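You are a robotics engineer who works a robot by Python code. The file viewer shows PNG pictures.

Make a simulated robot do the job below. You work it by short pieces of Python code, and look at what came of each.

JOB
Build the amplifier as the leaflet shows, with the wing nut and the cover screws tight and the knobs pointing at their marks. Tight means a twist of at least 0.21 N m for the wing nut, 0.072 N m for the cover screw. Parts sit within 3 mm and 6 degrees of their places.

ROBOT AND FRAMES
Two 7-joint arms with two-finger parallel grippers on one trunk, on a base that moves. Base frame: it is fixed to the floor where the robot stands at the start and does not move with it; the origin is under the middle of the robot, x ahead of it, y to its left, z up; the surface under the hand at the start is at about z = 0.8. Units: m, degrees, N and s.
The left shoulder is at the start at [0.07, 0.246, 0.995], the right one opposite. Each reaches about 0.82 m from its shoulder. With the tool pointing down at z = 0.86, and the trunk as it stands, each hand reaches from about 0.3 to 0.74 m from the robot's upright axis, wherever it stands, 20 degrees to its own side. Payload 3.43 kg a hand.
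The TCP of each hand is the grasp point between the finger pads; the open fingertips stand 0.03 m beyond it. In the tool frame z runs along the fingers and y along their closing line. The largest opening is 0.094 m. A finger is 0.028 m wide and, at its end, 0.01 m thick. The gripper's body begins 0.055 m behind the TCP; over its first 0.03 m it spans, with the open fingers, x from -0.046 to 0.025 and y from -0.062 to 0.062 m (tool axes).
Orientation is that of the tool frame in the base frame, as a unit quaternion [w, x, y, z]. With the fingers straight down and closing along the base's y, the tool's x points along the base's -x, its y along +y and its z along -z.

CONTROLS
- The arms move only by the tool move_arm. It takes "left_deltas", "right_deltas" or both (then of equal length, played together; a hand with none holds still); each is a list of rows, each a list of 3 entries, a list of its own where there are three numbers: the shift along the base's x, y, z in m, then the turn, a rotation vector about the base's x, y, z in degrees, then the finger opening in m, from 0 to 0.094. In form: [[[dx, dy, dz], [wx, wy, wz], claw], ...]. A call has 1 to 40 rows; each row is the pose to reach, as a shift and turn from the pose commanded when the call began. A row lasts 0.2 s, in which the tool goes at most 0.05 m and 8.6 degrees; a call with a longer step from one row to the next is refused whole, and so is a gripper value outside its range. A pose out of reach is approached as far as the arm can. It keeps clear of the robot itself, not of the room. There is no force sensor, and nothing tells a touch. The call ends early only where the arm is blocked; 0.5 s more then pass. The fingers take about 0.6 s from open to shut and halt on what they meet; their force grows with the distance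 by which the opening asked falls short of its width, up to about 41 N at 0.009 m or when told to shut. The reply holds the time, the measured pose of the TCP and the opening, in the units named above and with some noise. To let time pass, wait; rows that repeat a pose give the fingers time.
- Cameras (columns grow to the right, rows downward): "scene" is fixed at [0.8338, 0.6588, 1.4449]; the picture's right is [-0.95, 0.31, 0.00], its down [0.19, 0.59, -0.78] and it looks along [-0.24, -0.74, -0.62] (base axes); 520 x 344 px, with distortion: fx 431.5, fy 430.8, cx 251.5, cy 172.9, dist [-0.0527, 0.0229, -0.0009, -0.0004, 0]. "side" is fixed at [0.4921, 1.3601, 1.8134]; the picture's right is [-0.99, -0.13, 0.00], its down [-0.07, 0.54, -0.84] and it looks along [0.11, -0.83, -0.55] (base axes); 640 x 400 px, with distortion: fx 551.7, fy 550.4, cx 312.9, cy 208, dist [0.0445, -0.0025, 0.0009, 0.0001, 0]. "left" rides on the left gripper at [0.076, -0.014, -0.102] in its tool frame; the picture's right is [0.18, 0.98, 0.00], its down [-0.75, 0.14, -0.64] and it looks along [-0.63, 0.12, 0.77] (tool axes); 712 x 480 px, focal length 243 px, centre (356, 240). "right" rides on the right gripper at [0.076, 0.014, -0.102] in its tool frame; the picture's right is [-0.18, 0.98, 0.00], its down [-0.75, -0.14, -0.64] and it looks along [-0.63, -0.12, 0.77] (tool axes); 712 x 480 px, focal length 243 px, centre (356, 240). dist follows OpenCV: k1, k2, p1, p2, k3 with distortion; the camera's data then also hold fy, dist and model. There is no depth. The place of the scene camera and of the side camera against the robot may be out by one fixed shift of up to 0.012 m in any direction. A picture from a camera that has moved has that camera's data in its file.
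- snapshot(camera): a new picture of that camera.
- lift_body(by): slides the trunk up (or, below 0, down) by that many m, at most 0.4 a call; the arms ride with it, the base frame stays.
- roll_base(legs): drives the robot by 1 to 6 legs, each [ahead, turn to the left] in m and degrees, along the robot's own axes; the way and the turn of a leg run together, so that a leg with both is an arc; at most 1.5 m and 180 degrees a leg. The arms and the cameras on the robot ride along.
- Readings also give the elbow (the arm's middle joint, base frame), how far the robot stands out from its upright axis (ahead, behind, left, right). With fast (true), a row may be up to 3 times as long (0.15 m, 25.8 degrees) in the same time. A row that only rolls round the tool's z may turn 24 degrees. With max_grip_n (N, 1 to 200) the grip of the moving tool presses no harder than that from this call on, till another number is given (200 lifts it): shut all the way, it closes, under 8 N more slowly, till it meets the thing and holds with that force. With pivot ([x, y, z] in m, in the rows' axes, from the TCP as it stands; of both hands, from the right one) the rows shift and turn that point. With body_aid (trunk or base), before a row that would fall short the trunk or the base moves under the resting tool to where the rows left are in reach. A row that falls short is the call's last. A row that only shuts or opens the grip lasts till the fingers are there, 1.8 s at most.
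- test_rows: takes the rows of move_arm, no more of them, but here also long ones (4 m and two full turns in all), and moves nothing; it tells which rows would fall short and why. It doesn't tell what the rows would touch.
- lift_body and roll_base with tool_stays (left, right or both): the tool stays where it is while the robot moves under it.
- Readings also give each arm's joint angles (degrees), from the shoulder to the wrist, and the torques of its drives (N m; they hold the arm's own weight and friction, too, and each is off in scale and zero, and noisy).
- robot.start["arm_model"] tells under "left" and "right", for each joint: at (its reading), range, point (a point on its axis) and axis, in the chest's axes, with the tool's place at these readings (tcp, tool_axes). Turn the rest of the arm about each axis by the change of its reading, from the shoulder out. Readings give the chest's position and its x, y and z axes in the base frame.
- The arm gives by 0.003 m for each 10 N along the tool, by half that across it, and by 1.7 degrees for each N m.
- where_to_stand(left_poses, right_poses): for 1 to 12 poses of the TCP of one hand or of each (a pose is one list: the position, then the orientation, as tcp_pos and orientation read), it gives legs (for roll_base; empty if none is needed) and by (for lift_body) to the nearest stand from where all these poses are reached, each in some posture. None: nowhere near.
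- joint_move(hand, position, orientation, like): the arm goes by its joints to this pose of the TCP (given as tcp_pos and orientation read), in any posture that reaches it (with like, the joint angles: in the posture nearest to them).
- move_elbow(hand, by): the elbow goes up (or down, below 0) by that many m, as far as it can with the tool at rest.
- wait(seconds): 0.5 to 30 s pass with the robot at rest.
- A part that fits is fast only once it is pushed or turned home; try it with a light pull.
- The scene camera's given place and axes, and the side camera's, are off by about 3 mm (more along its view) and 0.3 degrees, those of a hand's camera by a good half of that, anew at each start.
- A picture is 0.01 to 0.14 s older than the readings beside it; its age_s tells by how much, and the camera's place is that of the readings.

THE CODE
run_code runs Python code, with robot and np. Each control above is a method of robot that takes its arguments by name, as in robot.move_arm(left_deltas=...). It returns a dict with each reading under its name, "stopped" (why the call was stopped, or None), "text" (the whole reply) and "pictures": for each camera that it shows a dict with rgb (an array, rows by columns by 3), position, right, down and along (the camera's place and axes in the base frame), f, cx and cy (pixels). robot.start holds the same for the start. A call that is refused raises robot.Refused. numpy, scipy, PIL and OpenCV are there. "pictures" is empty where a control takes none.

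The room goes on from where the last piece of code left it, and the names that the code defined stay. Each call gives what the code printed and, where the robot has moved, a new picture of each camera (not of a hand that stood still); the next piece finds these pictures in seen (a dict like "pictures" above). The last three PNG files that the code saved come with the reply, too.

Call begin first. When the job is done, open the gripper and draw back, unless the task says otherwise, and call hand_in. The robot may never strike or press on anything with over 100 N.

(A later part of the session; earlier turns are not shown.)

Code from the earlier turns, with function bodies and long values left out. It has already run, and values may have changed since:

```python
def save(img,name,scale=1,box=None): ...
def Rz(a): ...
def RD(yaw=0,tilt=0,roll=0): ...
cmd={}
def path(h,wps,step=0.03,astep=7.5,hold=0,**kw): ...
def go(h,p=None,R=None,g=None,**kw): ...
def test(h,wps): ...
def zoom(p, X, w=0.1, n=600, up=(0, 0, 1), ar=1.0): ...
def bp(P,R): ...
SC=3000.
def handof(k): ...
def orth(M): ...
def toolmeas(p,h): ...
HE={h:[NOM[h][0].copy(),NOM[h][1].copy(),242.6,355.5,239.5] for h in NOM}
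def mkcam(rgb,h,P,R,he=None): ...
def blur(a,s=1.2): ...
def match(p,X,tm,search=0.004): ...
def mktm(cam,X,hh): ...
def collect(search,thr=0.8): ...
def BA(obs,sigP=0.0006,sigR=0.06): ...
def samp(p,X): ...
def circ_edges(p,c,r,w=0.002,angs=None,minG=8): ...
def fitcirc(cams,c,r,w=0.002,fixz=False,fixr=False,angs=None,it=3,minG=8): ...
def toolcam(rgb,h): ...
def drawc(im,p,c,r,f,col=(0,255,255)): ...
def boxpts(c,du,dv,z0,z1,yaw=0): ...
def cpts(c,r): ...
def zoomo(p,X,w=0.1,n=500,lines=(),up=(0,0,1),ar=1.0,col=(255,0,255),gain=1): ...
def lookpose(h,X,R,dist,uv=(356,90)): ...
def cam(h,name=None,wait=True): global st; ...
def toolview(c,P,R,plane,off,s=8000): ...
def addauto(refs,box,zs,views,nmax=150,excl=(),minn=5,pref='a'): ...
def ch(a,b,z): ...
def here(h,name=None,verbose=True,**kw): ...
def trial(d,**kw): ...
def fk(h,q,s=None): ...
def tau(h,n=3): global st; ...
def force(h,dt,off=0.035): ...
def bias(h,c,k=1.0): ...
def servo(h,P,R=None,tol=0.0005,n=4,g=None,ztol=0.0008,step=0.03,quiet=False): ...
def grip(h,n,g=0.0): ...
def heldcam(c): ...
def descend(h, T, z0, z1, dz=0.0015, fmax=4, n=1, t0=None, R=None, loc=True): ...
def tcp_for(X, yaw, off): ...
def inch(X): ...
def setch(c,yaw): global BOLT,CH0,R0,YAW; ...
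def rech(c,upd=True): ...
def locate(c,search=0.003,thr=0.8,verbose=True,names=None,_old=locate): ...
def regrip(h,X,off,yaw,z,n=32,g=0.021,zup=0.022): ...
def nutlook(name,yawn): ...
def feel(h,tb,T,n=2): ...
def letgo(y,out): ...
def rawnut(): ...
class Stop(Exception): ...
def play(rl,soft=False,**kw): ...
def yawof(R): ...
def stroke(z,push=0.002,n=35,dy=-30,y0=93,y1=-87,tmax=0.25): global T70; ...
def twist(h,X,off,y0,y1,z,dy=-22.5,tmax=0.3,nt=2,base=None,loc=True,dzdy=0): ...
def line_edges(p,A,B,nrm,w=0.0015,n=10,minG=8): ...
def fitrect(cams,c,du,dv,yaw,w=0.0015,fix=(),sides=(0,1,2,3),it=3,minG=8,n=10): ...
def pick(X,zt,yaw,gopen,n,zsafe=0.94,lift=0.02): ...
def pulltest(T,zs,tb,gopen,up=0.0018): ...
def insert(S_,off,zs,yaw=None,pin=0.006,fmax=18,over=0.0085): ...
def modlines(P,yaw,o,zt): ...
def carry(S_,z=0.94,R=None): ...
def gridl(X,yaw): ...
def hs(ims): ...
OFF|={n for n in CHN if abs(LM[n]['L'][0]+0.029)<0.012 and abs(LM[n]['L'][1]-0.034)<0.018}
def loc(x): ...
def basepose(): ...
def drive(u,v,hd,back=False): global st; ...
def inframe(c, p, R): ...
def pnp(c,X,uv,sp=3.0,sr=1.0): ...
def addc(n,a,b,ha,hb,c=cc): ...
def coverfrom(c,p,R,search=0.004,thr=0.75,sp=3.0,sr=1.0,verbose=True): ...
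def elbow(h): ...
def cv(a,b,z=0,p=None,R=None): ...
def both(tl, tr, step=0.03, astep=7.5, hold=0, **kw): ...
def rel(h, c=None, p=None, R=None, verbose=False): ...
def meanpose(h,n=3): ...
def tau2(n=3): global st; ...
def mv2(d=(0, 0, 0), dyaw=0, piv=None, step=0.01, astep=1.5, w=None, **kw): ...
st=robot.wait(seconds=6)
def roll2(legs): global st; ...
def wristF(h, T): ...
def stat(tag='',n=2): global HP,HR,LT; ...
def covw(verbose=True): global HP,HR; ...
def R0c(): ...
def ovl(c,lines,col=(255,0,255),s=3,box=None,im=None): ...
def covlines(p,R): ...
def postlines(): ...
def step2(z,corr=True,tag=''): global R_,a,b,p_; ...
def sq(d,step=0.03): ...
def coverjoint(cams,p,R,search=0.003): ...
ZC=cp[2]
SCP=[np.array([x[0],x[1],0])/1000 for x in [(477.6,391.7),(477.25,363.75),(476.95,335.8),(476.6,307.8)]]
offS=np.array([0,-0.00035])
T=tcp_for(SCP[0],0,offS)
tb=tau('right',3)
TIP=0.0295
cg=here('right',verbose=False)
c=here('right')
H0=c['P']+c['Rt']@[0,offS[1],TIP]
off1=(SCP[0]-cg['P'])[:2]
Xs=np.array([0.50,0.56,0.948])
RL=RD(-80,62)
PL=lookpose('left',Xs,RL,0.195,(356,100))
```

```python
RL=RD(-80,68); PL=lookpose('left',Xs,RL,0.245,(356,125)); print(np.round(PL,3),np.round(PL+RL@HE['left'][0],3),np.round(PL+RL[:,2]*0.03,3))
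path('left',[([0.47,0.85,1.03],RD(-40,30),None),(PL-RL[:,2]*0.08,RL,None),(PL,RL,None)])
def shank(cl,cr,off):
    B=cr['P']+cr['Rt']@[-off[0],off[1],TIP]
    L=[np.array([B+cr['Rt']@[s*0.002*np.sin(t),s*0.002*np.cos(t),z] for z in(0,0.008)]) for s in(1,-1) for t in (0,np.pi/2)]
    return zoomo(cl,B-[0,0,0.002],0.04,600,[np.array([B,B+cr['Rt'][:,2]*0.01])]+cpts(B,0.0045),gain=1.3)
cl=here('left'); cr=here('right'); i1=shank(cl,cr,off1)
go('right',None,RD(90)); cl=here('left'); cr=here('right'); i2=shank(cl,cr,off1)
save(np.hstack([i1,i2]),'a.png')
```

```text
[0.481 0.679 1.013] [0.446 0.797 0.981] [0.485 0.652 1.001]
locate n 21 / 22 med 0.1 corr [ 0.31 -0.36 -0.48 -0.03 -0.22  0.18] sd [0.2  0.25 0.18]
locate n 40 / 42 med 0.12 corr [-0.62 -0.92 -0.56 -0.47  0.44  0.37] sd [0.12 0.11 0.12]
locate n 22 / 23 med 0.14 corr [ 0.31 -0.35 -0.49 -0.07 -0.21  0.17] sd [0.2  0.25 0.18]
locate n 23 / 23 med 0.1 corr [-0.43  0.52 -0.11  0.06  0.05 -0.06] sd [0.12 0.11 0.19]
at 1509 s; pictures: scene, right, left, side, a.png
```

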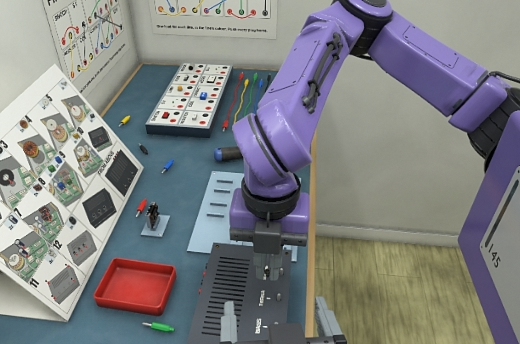

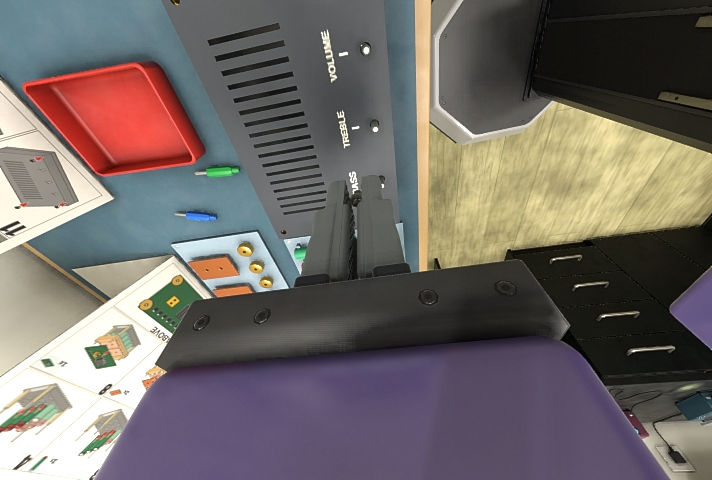

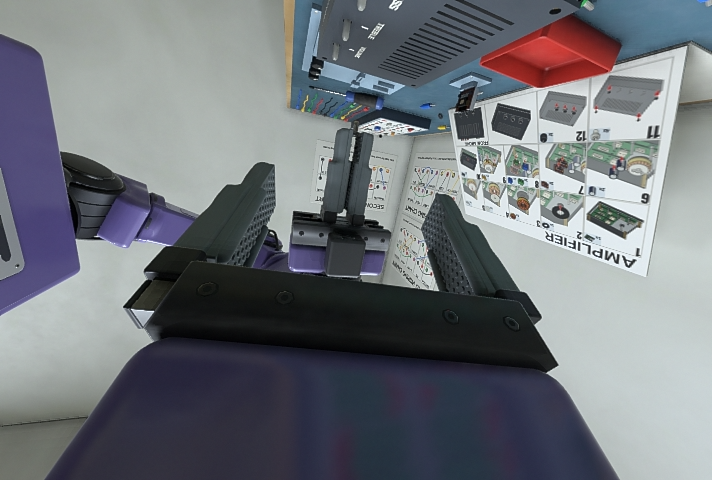

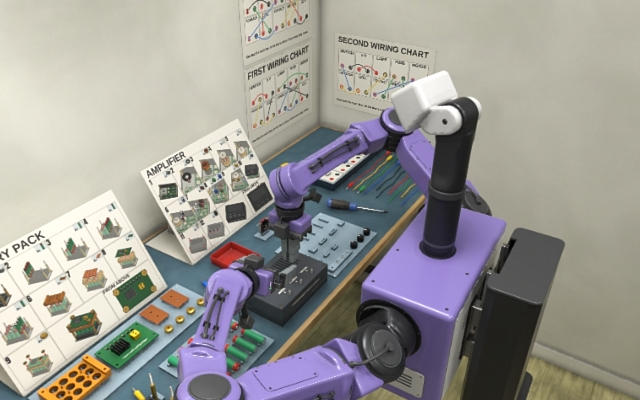

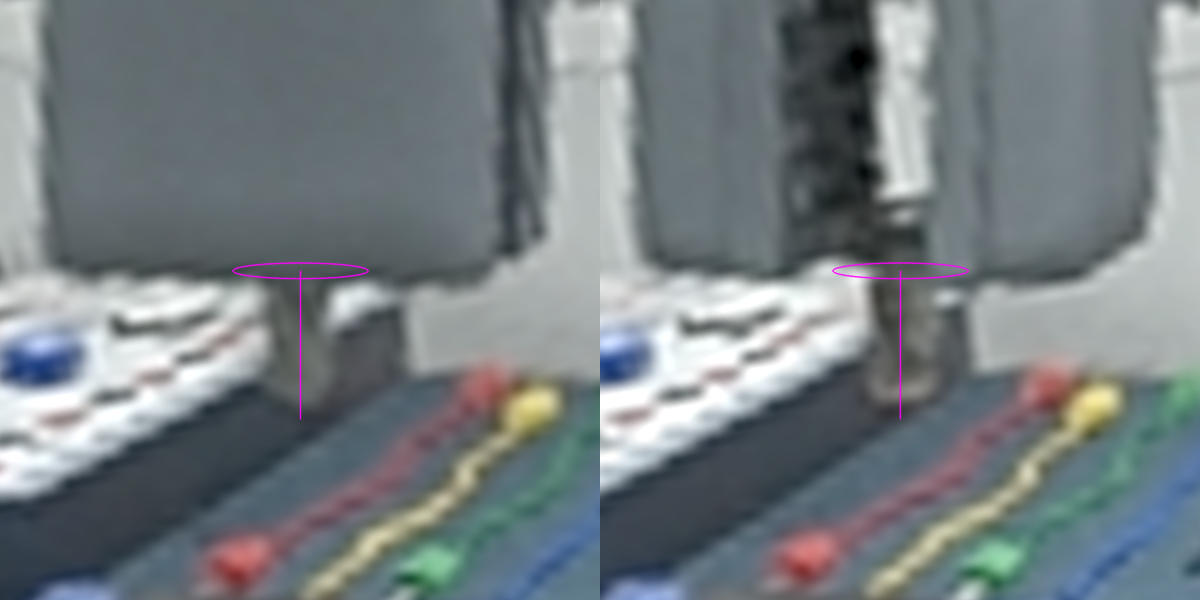

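```python
HL={'FL':(-61,96),'RR':(61,-96),'RL':(61,96),'FR':(-61,-96)}
def hole(n): return ch(*HL[n],0)
ZT=ZC+TIP; print(ZT)
RL=RD(-85,64); X=hole('FL')+[0,0,0.868]; PL=lookpose('left',X,RL,0.25,(356,110)); print(np.round(PL,3),np.round(PL+RL@HE['left'][0],3),np.round(PL+RL[:,2]*0.03,3))
path('left',[([PL[0],PL[1],1.0],RL,None),(PL,RL,None)])
go('right',tcp_for(hole('FL'),90,off1)+[0,0,0.95],RD(90)); print(st['right_joint angles'])
go('right',None,RD(160)); print(st['right_joint angles'])
print(test('right',[(None,RD(y),None) for y in (175,190,205)]))
print(test('right',[(None,RD(y),None) for y in (100,40,-20,-80,-100,-120)]))
```

```text
0.8949577418474323
[0.471 0.757 0.954] [0.446 0.879 0.931] [0.473 0.73  0.941]
[114.4, 16.1, 75.3, 104.2, -41.1, -92.8, 21.6]
[101.0, 17.9, 87.8, 104.0, -45.0, -107.7, -38.6]
every row is in reach
right hand would fall short: row 3 (row 3: joint 6, 7 at its end (1 is at the shoulder); short by 0.002 m and 8.0 degrees; another posture of the arm reaches the last pose; with body_aid the robot looks for a place from which the rows are in reach)
at 1514 s; pictures: scene, right, left, side
```

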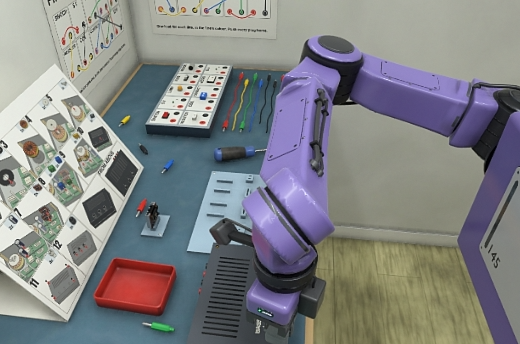

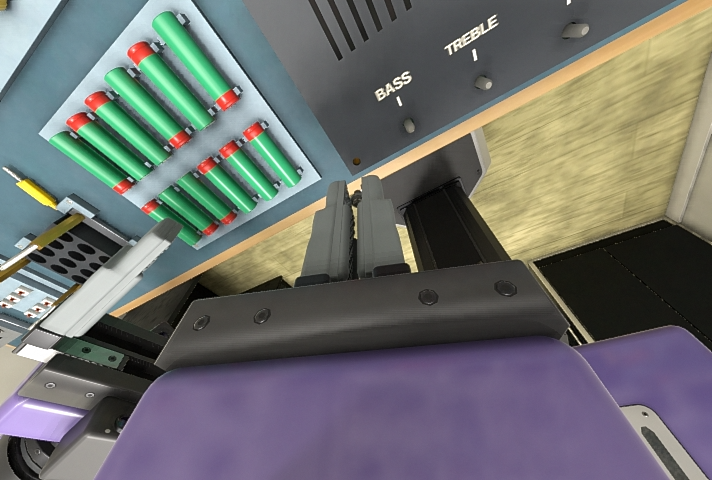

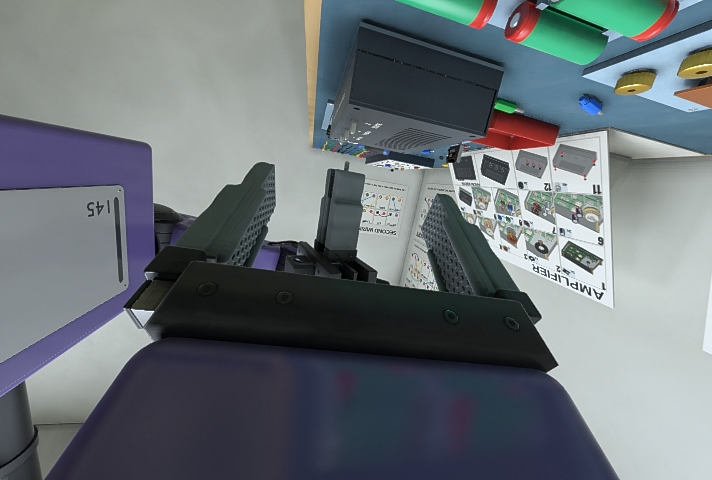

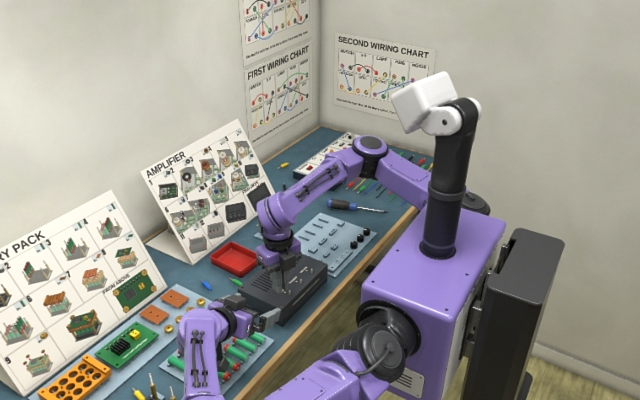

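```python
go('left',cmd['left'][0]+[0,0.025,0.0])
Y0=160; T=tcp_for(hole('FL'),Y0,off1)
c=servo('right',T+[0,0,0.915],RD(Y0),n=2,step=0.015)
c=servo('right',T+[0,0,0.9062],RD(Y0),n=6,tol=0.0004)
tb=tau('right',3)
c,F=descend('right',T,0.9062,0.893,dz=0.0015,fmax=2.5,t0=tb)
cl=here('left')
def side(cl,n,w=0.05,px=600,z=0.872): 
    X=hole(n); return zoomo(cl,X+[0,0,z],w,px,cpts(X+[0,0,ZC],0.0045),gain=1.4,ar=0.6)
save(side(cl,'FL'),'a.png')
```

```text
servo 0 n 27 e [-0.32  0.38 -0.66] er [-0.11  0.22 -0.14]
  servo 0 n 26 e [-0.09 -1.21 -0.31] er [-0.1   0.19 -0.16]
  servo 1 n 26 e [0.76 0.18 0.42] er [-0.06 -0.34 -0.16]
  servo 2 n 27 e [ 0.25 -0.71  0.28] er [0.28 0.04 0.35]
  servo 3 n 26 e [-0.7   0.4   0.12] er [ 0.26  0.12 -0.2 ]
  servo 4 n 27 e [0.38 0.81 0.75] er [-0.26  0.1   0.3 ]
  servo 5 n 27 e [ 0.62 -0.28 -0.46] er [ 0.24  0.13 -0.18]
  z 904.7 at [ -0.77  -0.03 905.43] F [-0.   -0.33  1.1  -0.  ] gap 0.0079
  z 903.2 at [ -1.77  -0.01 904.23] F [-0.06  0.09  0.87 -0.07] gap 0.0079
  z 901.7 at [ -1.59   0.12 903.15] F [-0.21 -0.37  0.59 -0.02] gap 0.0079
  z 900.2 at [ -1.62  -0.15 903.13] F [ 0.04  0.68  5.15 -0.02] gap 0.0079
locate n 1 / 6 med 1.27 corr [-0.05 -0.5   0.22 -0.01 -0.02  0.11] sd [0.27 0.4  0.28]
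at 1529 s; pictures: scene, right, left, side, a.png
```

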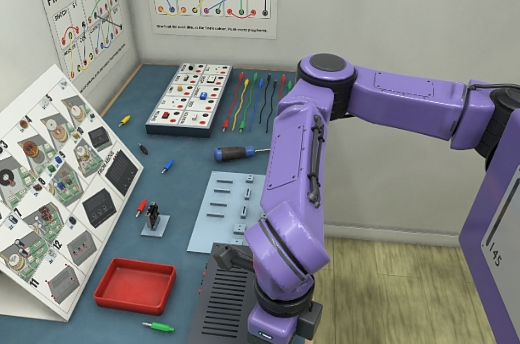

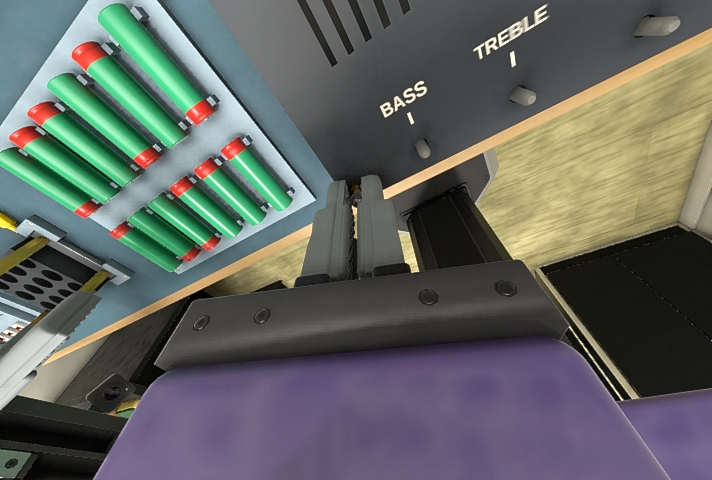

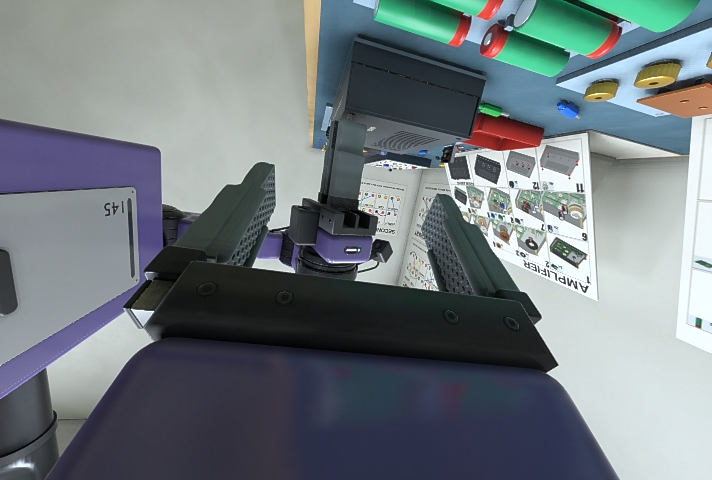

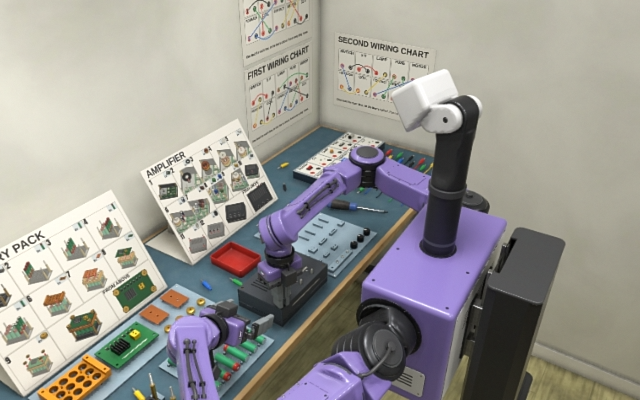

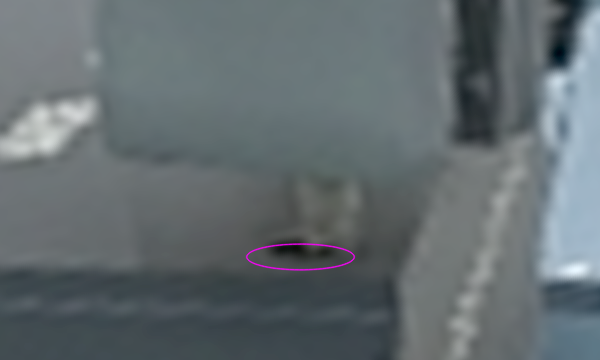

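```python
def probe(T,tb,tag=''):
    c=here('right',verbose=False); F=force('right',(np.array(st['right_joint torques'])+tau('right',1))/2-tb)
    print(tag,'cmd',np.round((cmd['right'][0]-T)*1000,1),'at',np.round((c['P']-T)*1000,2),'n',c['n'],'F',np.round(F,2),'gap',c['gap']); return c,F
go('right',T+[0.0008,0,0.9035]); c,F=probe(T,tb)
```

```text
cmd [  0.8   0.  903.5] at [ -0.4    0.08 904.  ] n 27 F [-0.09 -0.1   0.39 -0.02] gap 0.0079
at 1531 s; pictures: scene, side
```

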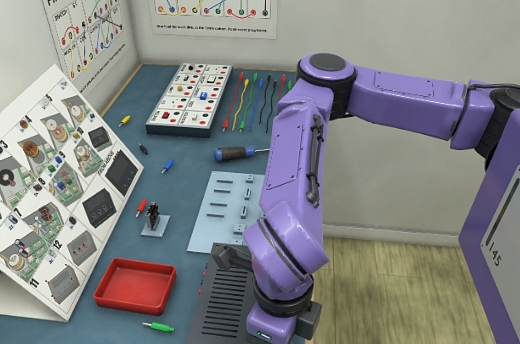

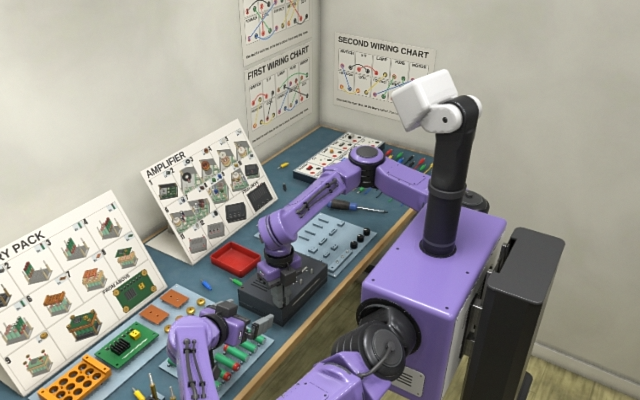

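```python
cmd['right'][0]=cmd['right'][0]+[-0.0012,0,0.0004]
for z in (0.902,0.9005,0.899,0.8975,0.896,0.8945):
    go('right',T+[0,0,z]); c,F=probe(T,tb)
    if F[2]>2.5: break
```

```text
cmd [  0.   0. 902.] at [  0.62   0.44 902.09] n 27 F [ 0.01  0.15  0.46 -0.02] gap 0.0079
 cmd [  0.    0.  900.5] at [  0.99  -0.07 900.12] n 27 F [ 0.04 -0.01  0.12 -0.04] gap 0.0079
 cmd [  0.   0. 899.] at [  0.69  -0.27 899.07] n 27 F [-0.11  2.06  0.2  -0.  ] gap 0.0079
 cmd [  0.    0.  897.5] at [  0.63   0.05 897.3 ] n 28 F [-1.43  0.39 -1.19 -0.02] gap 0.0079
 cmd [  0.   0. 896.] at [  0.5    0.01 897.22] n 28 F [-0.72 -0.67  4.77 -0.03] gap 0.0079
at 1539 s; pictures: scene, right, side
```

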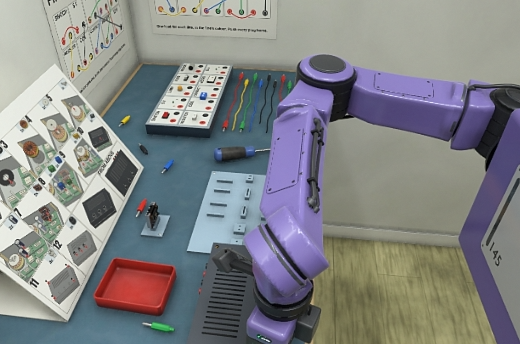

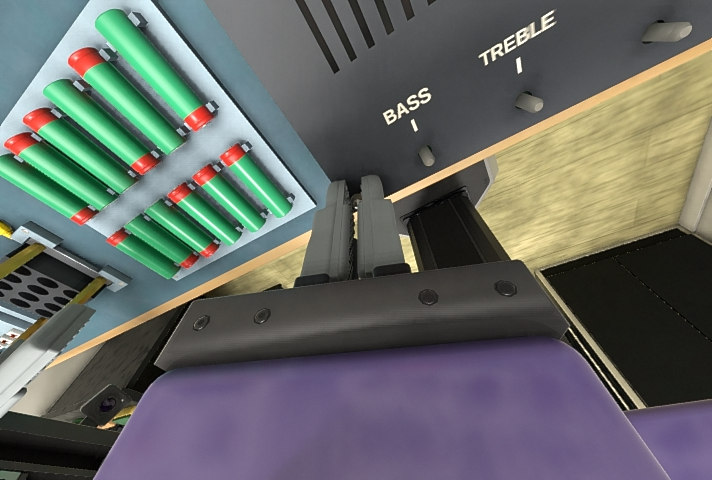

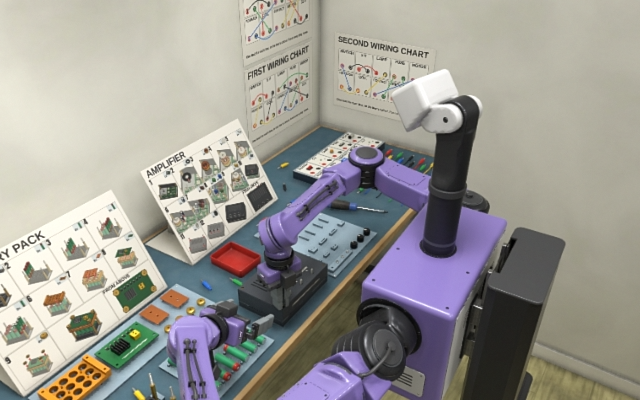

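```python
T70=tb[6]; print(T70)
XF=hole('FL')+[0.0002,0,0]
y,out=twist('right',XF,off1,160,-40,0.896,dy=-40,tmax=0.12,nt=1)
```

```text
-0.06
yaw 120.0 true 120.3 n 22 [  0.17  -0.26 897.44] dt7 0.050 (first 0.05) J7 -3.6 gap 0.0079
yaw 80.0 true 80.1 n 17 [  0.    -0.49 896.91] dt7 0.047 (first 0.01) J7 32.6 gap 0.0079
yaw 40.0 true 40.2 n 29 [ -0.41  -0.26 896.84] dt7 0.050 (first 0.07) J7 67.3 gap 0.0079
yaw 0.0 true 0.1 n 18 [ -0.68   0.02 896.78] dt7 0.023 (first 0.05) J7 101.0 gap 0.0079
yaw -40.0 true -39.9 n 5 [ -0.98   0.27 896.96] dt7 0.053 (first 0.11) J7 133.7 gap 0.0079
at 1551 s; pictures: scene, right, side
```

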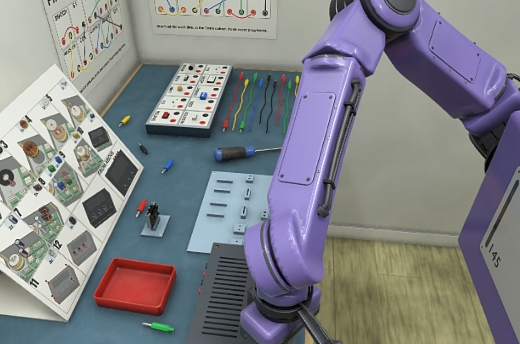

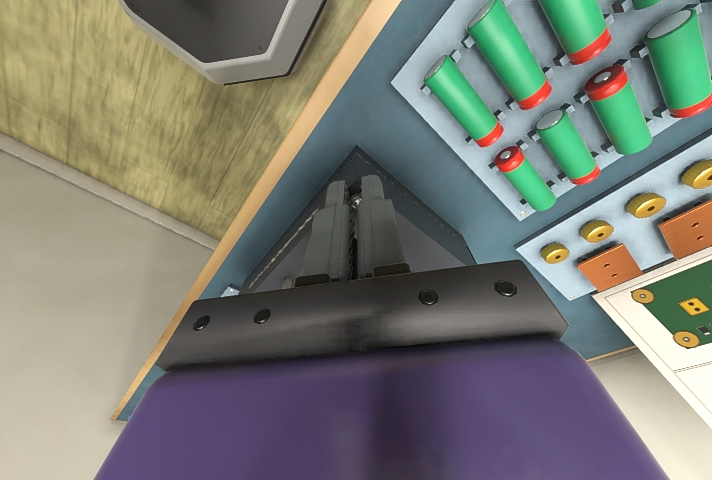

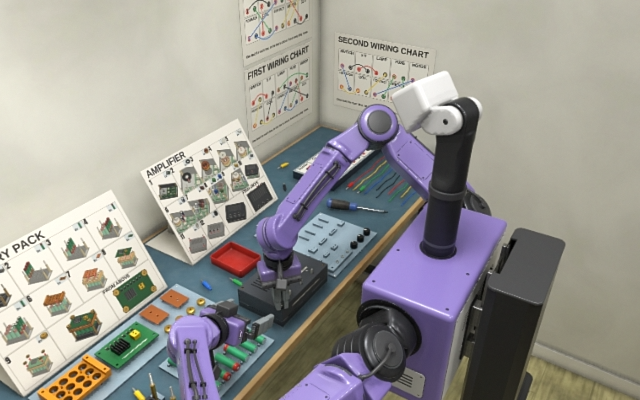

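```python
T=tcp_for(XF,-40,off1); t1=tau('right',3)
go('right',T+[0,0,0.898]); c,F=probe(T,t1)
if F[2]>-5: go('right',T+[0,0,0.8992]); c,F=probe(T,t1)
go('right',T+[0,0,0.8968]); c,F=probe(T,t1)
```

```text
cmd [  0.   0. 898.] at [ -0.93   0.11 897.03] n 3 F [-0.28  0.25 -2.42  0.02] gap 0.0079
 cmd [  0.    0.  899.2] at [  0.84   1.25 896.6 ] n 3 F [ 1.79  2.22 -8.43 -0.04] gap 0.0079
 cmd [  0.    0.  896.8] at [  0.54   1.25 896.33] n 4 F [ 4.51  3.12 -2.15 -0.  ] gap 0.0079
at 1557 s; pictures: scene, side
```

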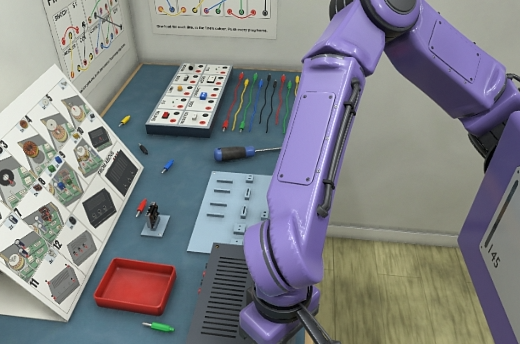

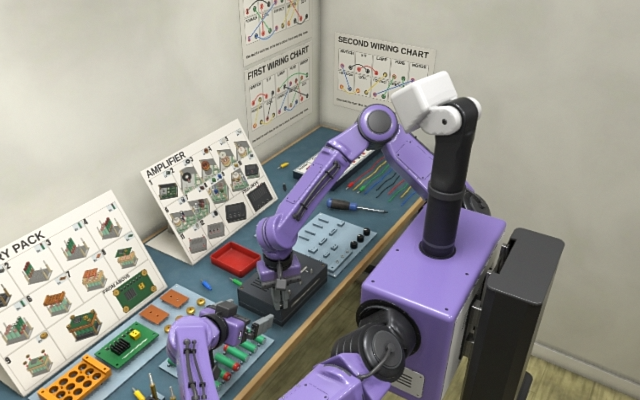

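```python
go('right',None,None,0.018,hold=1)
go('right',cmd['right'][0]+[0,0,0.012],step=0.006)
path('right',[(XF+[0.02,-0.01,0.93],RD(20),None),(XF+[0.0,0.02,0.93],RD(70),None)])
c=cam('right'); c=rech(c,upd=False)
go('right',XF+[0.07,-0.01,0.92],RD(0)); c=cam('right'); c=rech(c,upd=False)
cl=here('left')
save(hs([side(cl,'FL',w=0.03),zoomo(c,hole('FL')+[0,0,0.871],0.02,360,cpts(hole('FL')+[0,0,0.8715],0.0037),up=(1,0,0))]),'a.png')
```

```text
chassis moved [0.72 0.07 0.  ] yaw -0.08 n 13 3
chassis moved [0.49 0.45 0.  ] yaw -0.07 n 16 15
locate n 4 / 7 med 0.67 corr [-0.53 -0.53  0.07 -0.05  0.09  0.15] sd [0.28 0.38 0.27]
at 1566 s; pictures: scene, right, side, a.png
```

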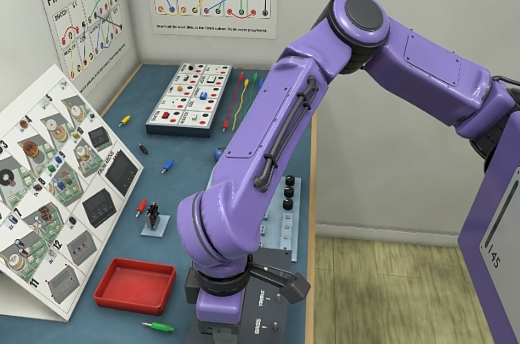

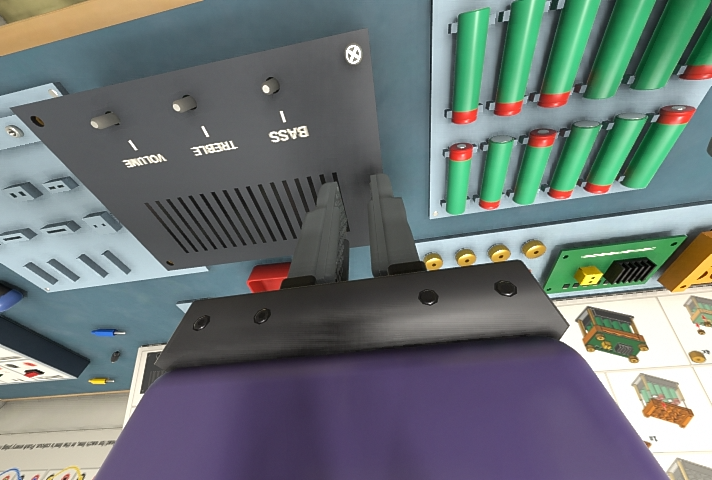

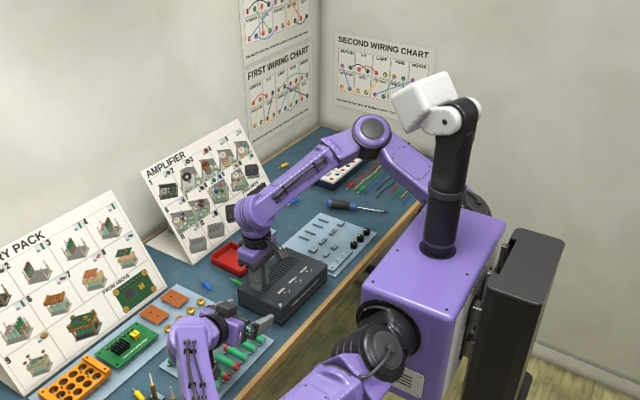

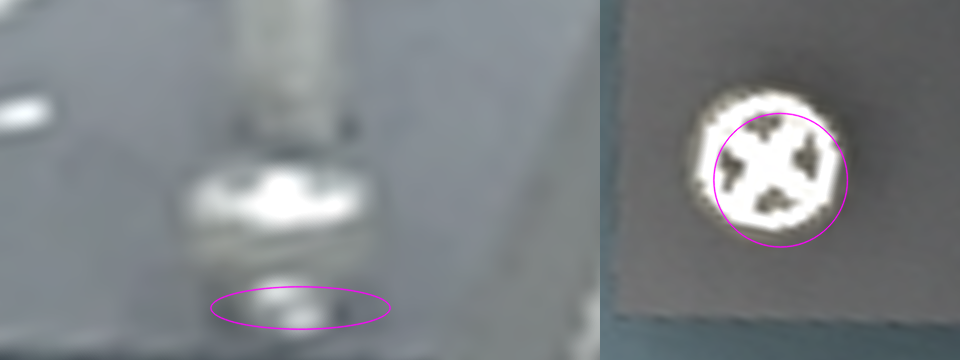

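```python
c=rech(cam('right'),upd=True)
print(fitcirc([c],hole('FL')+[0,0,0.871],0.0040,w=0.001,fixz=True),np.round(hole('FL')*1000,2))
CY_=[0.0]
def yawnow(h='right'):
    # unwrapped yaw from joint 7
    y=yawof(cmd[h][1]); est=basepose()[2]+100-st[h+'_joint angles'][6]*1.15
    return y+360*round((est-y)/360)
def spin(y1,X=None,off=(0,0),z=None,g=None,dy=20,h='right',z1=None,**kw):
    y0=yawnow(h); n=max(1,int(np.ceil(abs(y1-y0)/dy))); P=cmd[h][0].copy(); g=cmd[h][2] if g is None else g
    z=P[2] if z is None else z; z1=z if z1 is None else z1
    rows=[]
    for i in range(1,n+1):
        y=y0+(y1-y0)*i/n; p=P.copy() if X is None else tcp_for(X,y,off)
        p[2]=z+(z1-z)*i/n; rows.append((p,RD(y),g))
    return play({h:rows},**kw)
def sgrip(X,y0,z,N=38,g=0.018,up=0.003):
    T=tcp_for(X,y0,offS)
    c=servo('right',T+[0,0,z+up],RD(y0),n=1,quiet=True)
    c=servo('right',T+[0,0,z],RD(y0),n=4,tol=0.0007,ztol=0.0005,quiet=True)
    tb=tau('right',3); e0=c['P']-T
    grip('right',N); c=here('right',verbose=False); off=(Rz(y0).T@(X-c['P']))[:2]
    print('before',np.round(e0*1000,2),'grip z %.2f'%(c['P'][2]*1000),'off',np.round(off*1000,2),'n',c['n'],'F',np.round(force('right',np.array(st['right_joint torques'])-tb),1))
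    off[1]=offS[1]
    return off,tb,c
print(yawnow())
XF=hole('FL')
go('right',XF+[0,0,0.915],RD(0),0.018); spin(200,dy=8); print(st['right_joint angles'],yawnow())
off,tb,c=sgrip(XF,200,0.8958)
```

```text
chassis moved [0.5  0.45 0.  ] yaw -0.06 n 17 15
(array([478.59, 640.05, 871.  ,   3.89]), 62, 60) [477.83 639.64   0.  ]
-4.811354387208233e-15
[86.6, 17.7, 95.4, 104.4, -53.2, -116.6, -73.5] 199.99999999999997
gap 0.0075
before [  0.31   0.09 895.63] grip z 895.56 off [ 0.3  -0.27] n 17 F [-0.6 -0.2  0.2  0. ]
at 1580 s; pictures: scene, right, side
```

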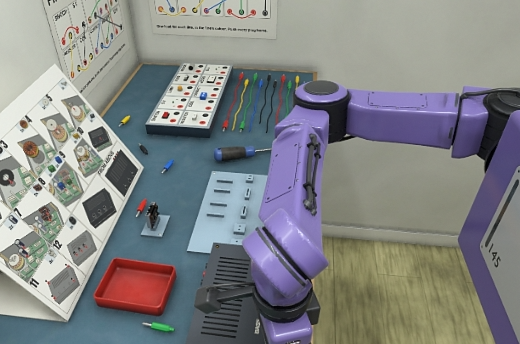

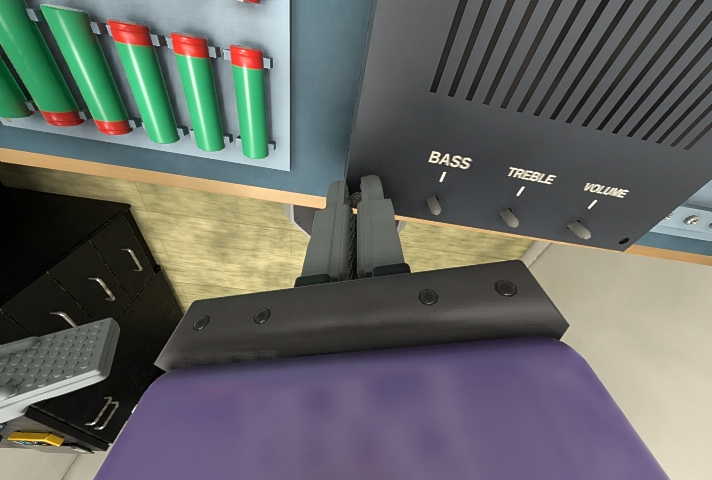

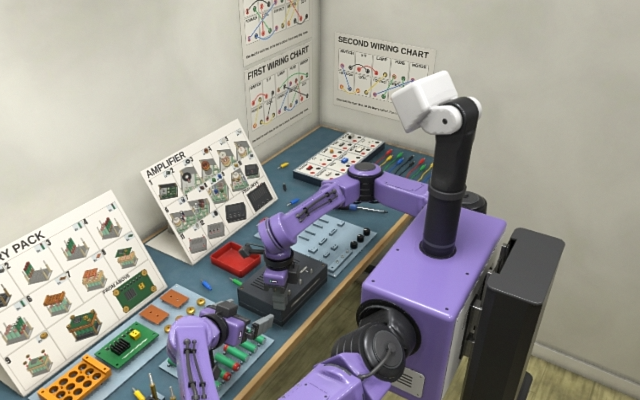

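```python
XF=np.array([0.4783,0.6399,0]); off=(Rz(200).T@(XF-c['P']))[:2]; print(off*1000); off[1]=offS[1]
def sturn(X,off,y1,z,dy=60,tmax=0.1,nt=2,base=-0.04):
    out=[]
    while yawnow()>y1+1:
        y=max(y1,yawnow()-dy); spin(y,X,off,z=z,dy=8)
        ta=st['right_joint torques'][6]; tt=tau('right',nt); c=here('right',verbose=False); tc=st['right_joint torques'][6]
        t7=(tt[6]*nt+ta+tc)/(nt+2)-base
        print('yaw %.0f true %.1f'%(y,yawof(c['Rt'])),'n',c['n'],np.round((c['P']-tcp_for(X,y,off))*1000,2),'t7 %.3f (first %.2f)'%(t7,ta-base),'wristF',np.round(wristF('right',{'right':tt}),1),'gap',c['gap'])
        out.append(c)
        if t7>tmax: break
    return out
out=sturn(XF,off,-40,0.8955,dy=48)
```

```text
[-0.2292 -0.347 ]
yaw 152 true 151.7 n 20 [ -0.14   0.19 895.39] t7 0.005 (first 0.00) wristF [2.6 0.7] gap 0.0075
yaw 104 true 103.7 n 22 [ -0.42   0.4  895.14] t7 0.025 (first 0.04) wristF [2.6 5.5] gap 0.0075
yaw 56 true 55.8 n 23 [ -0.37  -0.07 895.14] t7 -0.003 (first -0.01) wristF [3.3 2.9] gap 0.0075
yaw 8 true 7.6 n 22 [ -0.1   -0.01 895.06] t7 -0.000 (first 0.07) wristF [1.6 2.5] gap 0.0075
yaw -40 true -40.3 n 4 [ -0.37  -0.52 894.98] t7 0.018 (first 0.01) wristF [-3.  2.] gap 0.0075
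at 1596 s; pictures: scene, right, side
```

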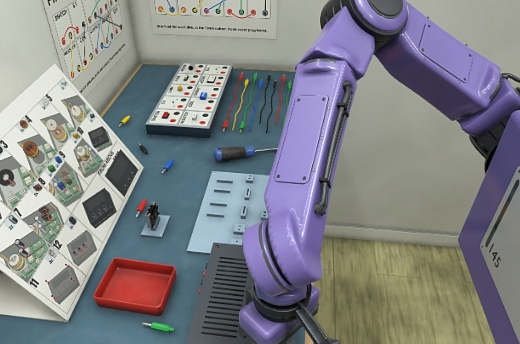

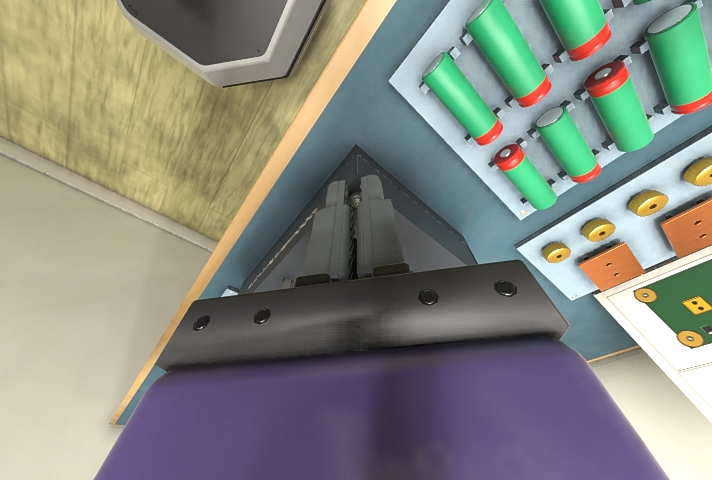

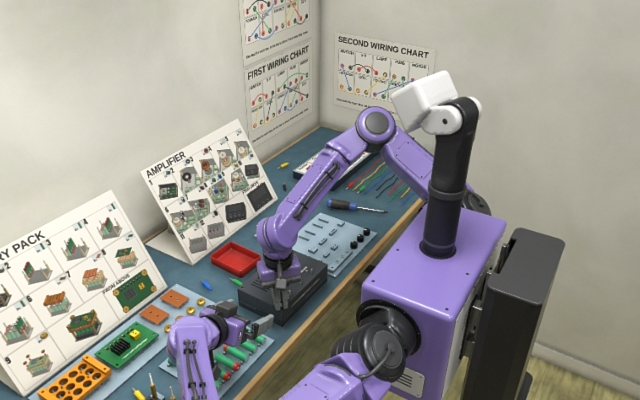

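```python
def srel():
    go('right',None,None,0.018,hold=1); go('right',cmd['right'][0]+[0,0,0.004],step=0.004)
def crossang(c,X):
    a=np.radians(np.arange(0,360,3)); rr=np.linspace(0.0016,0.0026,6)
    Q=np.array(X)+np.stack([np.cos(a),np.sin(a),0*a],-1)[:,None,:]*rr[None,:,None]
    I=samp(c,Q).mean(-1).mean(-1); f=(I*np.exp(4j*a)).mean()
    return np.degrees(np.angle(f))/4%90,abs(f)
def look(X,yaw=0,zt=0.8705,up=0.912):
    # camera straight above the head
    go('right',[cmd['right'][0][0],cmd['right'][0][1],up+0.004],step=0.01); spin(yaw,dy=8)
    go('right',np.array([X[0],X[1],up])-Rz(yaw)@np.array([-0.0754,0.0133,0]))
    c=here('right',verbose=False); r=fitcirc([c],[X[0],X[1],zt],0.0039,w=0.001,fixz=True); Xh=r[0][:3]/1000
    ang=crossang(c,Xh); print('head',r,'n',c['n'],'cross %.1f (%.0f)'%ang)
    return c,Xh,ang[0]
srel(); c,Xh,a1=look(XF); i1=zoom(c,Xh,0.016,300,up=(1,0,0))
go('right',XF+[0,0,0.915],RD(0)); spin(200,dy=8)
off,tb,c=sgrip(XF,200,0.8962); out=sturn(XF,off,-40,0.8958,dy=80)
srel(); c,Xh,a2=look(XF); i2=zoom(c,Xh,0.016,300,up=(1,0,0)); cl=here('left')
save(hs([i1,i2,side(cl,'FL',w=0.03,px=500)]),'a.png')
```

```text
head (array([477.93, 639.7 , 870.5 ,   3.87]), 62, 60) n 34 cross 82.6 (35)
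gap 0.0075
before [ -0.03   0.09 896.2 ] grip z 896.26 off [ 0.11 -0.43] n 24 F [-0.  -0.6  0.2  0. ]
yaw 120 true 119.6 n 21 [ -0.21  -0.44 895.89] t7 0.033 (first 0.04) wristF [-0.2 -0.1] gap 0.0075
yaw 40 true 39.9 n 31 [ -0.54  -0.31 895.93] t7 -0.010 (first 0.01) wristF [-0.1  0.3] gap 0.0077
yaw -40 true -40.3 n 4 [ -1.08  -0.08 896.19] t7 -0.015 (first -0.02) wristF [-3.  -0.9] gap 0.0076
head (array([477.92, 639.73, 870.5 ,   3.86]), 62, 60) n 35 cross 30.5 (31)
locate n 4 / 9 med 0.87 corr [ 0.24 -0.55  0.03  0.03 -0.02  0.33] sd [0.27 0.39 0.26]
at 1633 s; pictures: scene, right, side, a.png
```

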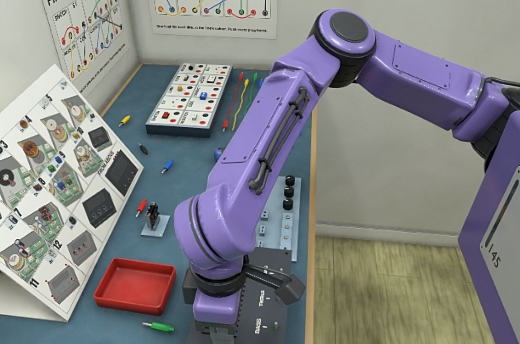

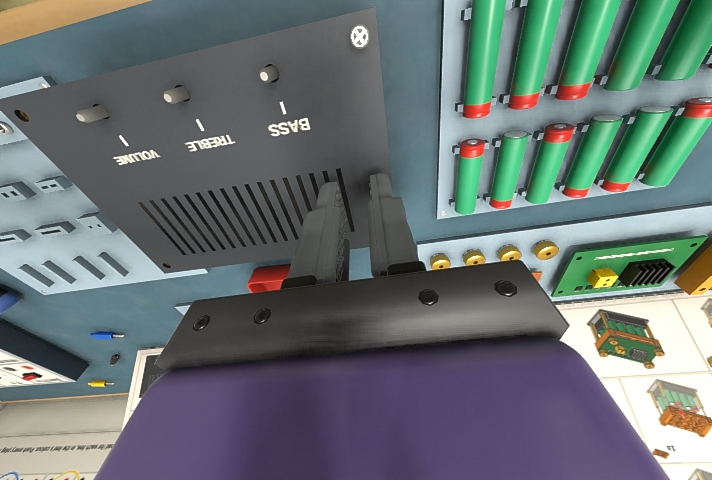

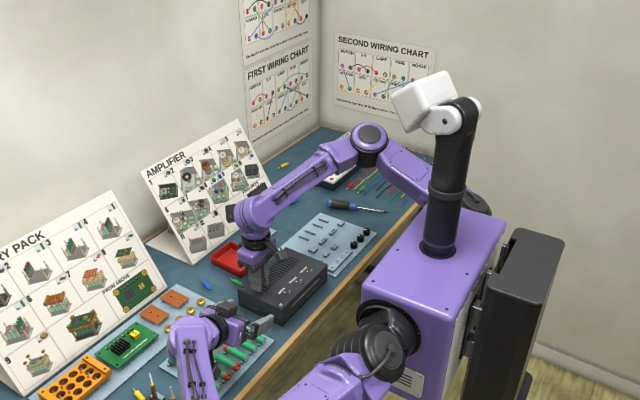

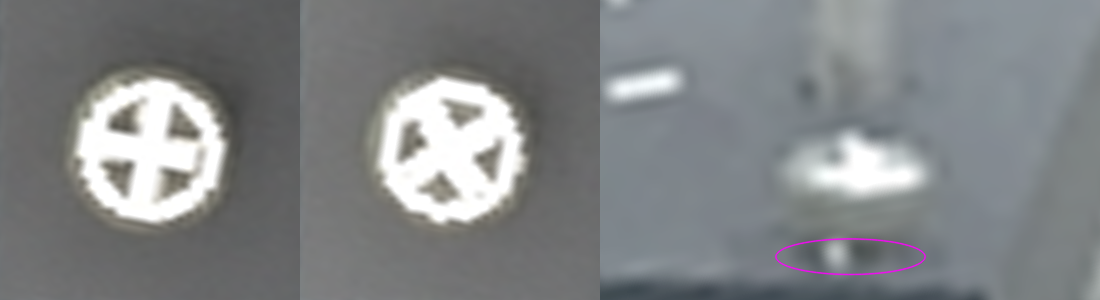

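```python
XF=np.array([0.4779,0.6397,0])
go('right',XF+[0,0,0.915],RD(0)); spin(200,dy=8)
off,tb,c=sgrip(XF,200,0.8960); out=sturn(XF,off,-40,0.8957,dy=40,nt=3)
srel(); c,Xh,a2=look(XF); i2=zoom(c,Xh,0.016,300,up=(1,0,0)); cl=here('left')
save(hs([i2,side(cl,'FL',w=0.03,px=500)]),'a.png')
```

```text
gap 0.0077
before [ -0.43  -0.39 896.33] grip z 896.32 off [-0.55 -0.46] n 25 F [-0.3  0.2 -0.2 -0. ]
yaw 160 true 159.9 n 26 [ -0.09   0.12 895.86] t7 0.000 (first 0.04) wristF [-2.3 -4.4] gap 0.0076
yaw 120 true 119.9 n 22 [  0.04   0.39 895.89] t7 0.000 (first 0.00) wristF [-0.2 -2.5] gap 0.0076
yaw 80 true 79.8 n 17 [  0.09   0.46 895.72] t7 0.038 (first 0.04) wristF [ 0.5 -2.6] gap 0.0076
yaw 40 true 40.1 n 31 [  0.54   0.43 895.5 ] t7 0.020 (first -0.01) wristF [-1.7 -3.1] gap 0.0076
yaw 0 true 0.0 n 18 [  0.5    0.26 895.54] t7 0.016 (first 0.06) wristF [ 0.7 -2.8] gap 0.0076
yaw -40 true -40.0 n 4 [ -0.05  -0.   895.63] t7 0.020 (first -0.01) wristF [-2.1 -5.3] gap 0.0076
head (array([478.  , 639.85, 870.5 ,   3.87]), 62, 60) n 34 cross 69.8 (32)
locate n 5 / 8 med 0.46 corr [ 0.53 -0.3   0.05 -0.01 -0.05  0.36] sd [0.27 0.43 0.25]
at 1672 s; pictures: scene, right, side, a.png
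```

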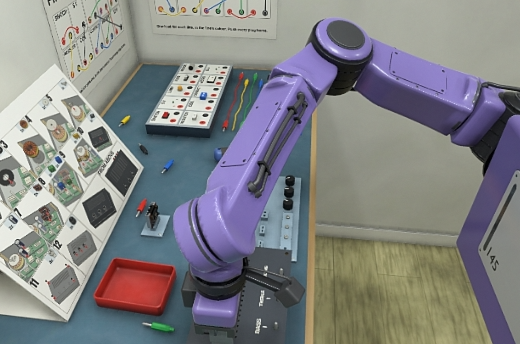

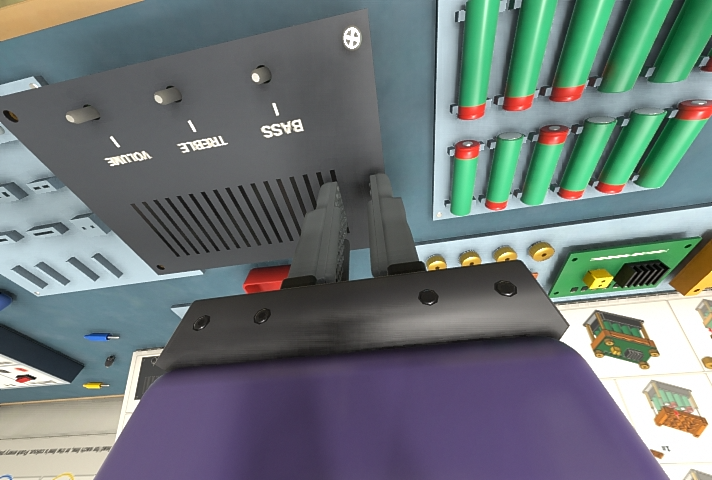

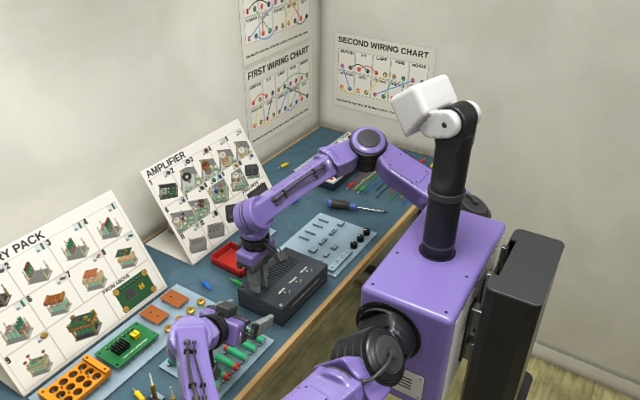

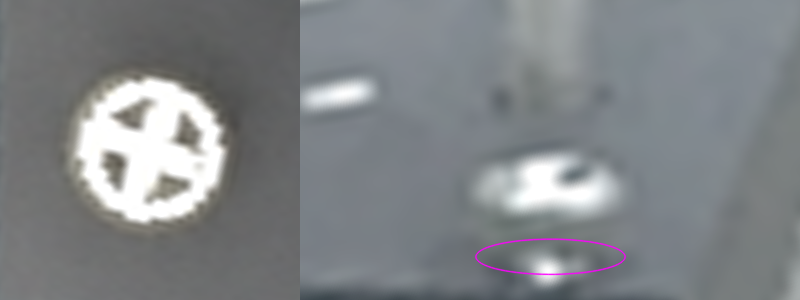

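```python
go('right',XF+[0,0,0.915],RD(0)); spin(200,dy=8)
off,tb,c=sgrip(XF,200,0.8958,N=41); out=sturn(XF,off,-40,0.8956,dy=30,nt=4,tmax=0.12)
```

```text
gap 0.0079
before [  0.64   0.49 894.63] grip z 894.73 off [ 0.78 -0.36] n 25 F [ 2.6 -0.4  0.8  0. ]
yaw 170 true 169.8 n 27 [ -0.12   0.2  894.73] t7 -0.005 (first -0.01) wristF [2.5 3.5] gap 0.0079
yaw 140 true 139.7 n 22 [ -0.15   0.35 894.44] t7 -0.017 (first 0.00) wristF [2.2 4. ] gap 0.0079
yaw 110 true 110.0 n 23 [ -0.05   0.17 894.61] t7 0.015 (first 0.00) wristF [2.1 5.3] gap 0.0079
yaw 80 true 79.8 n 16 [  0.17   0.09 894.73] t7 0.022 (first 0.05) wristF [-1.4  2.5] gap 0.0079
yaw 50 true 49.9 n 24 [  0.11   0.1  894.74] t7 -0.023 (first 0.00) wristF [-1.2 -0.7] gap 0.0079
yaw 20 true 19.9 n 24 [ -0.21   0.09 894.83] t7 0.007 (first -0.01) wristF [-1.2  2.5] gap 0.0079
yaw -10 true -10.1 n 11 [ -0.07  -0.21 894.54] t7 -0.002 (first -0.02) wristF [-3.3 -0.8] gap 0.0079
yaw -40 true -39.9 n 5 [ -0.68  -0.43 894.65] t7 0.002 (first 0.01) wristF [-2.9  0.8] gap 0.0079
at 1717 s; pictures: scene, right, side
```

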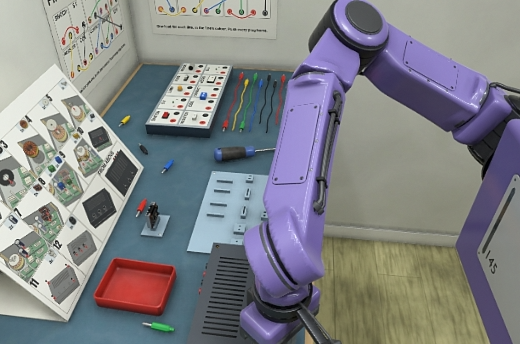

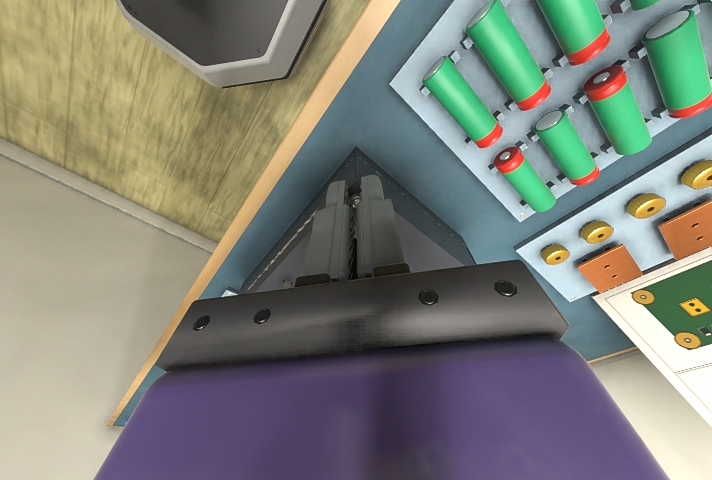

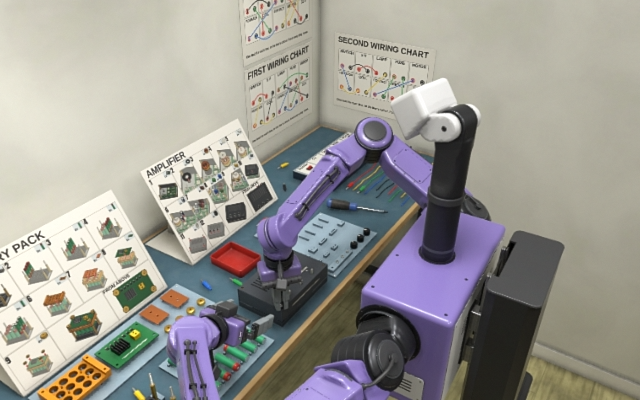

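```python
srel(); c,Xh,a2=look(XF); i2=zoom(c,Xh,0.016,300,up=(1,0,0)); cl=here('left')
save(hs([i2,side(cl,'FL',w=0.03,px=500)]),'a.png')
```

```text
head (array([477.78, 639.71, 870.5 ,   3.81]), 62, 60) n 32 cross 8.5 (34)
locate n 5 / 9 med 0.5 corr [ 0.49 -0.26 -0.24  0.08  0.    0.33] sd [0.27 0.44 0.25]
at 1723 s; pictures: scene, right, side, a.png
```

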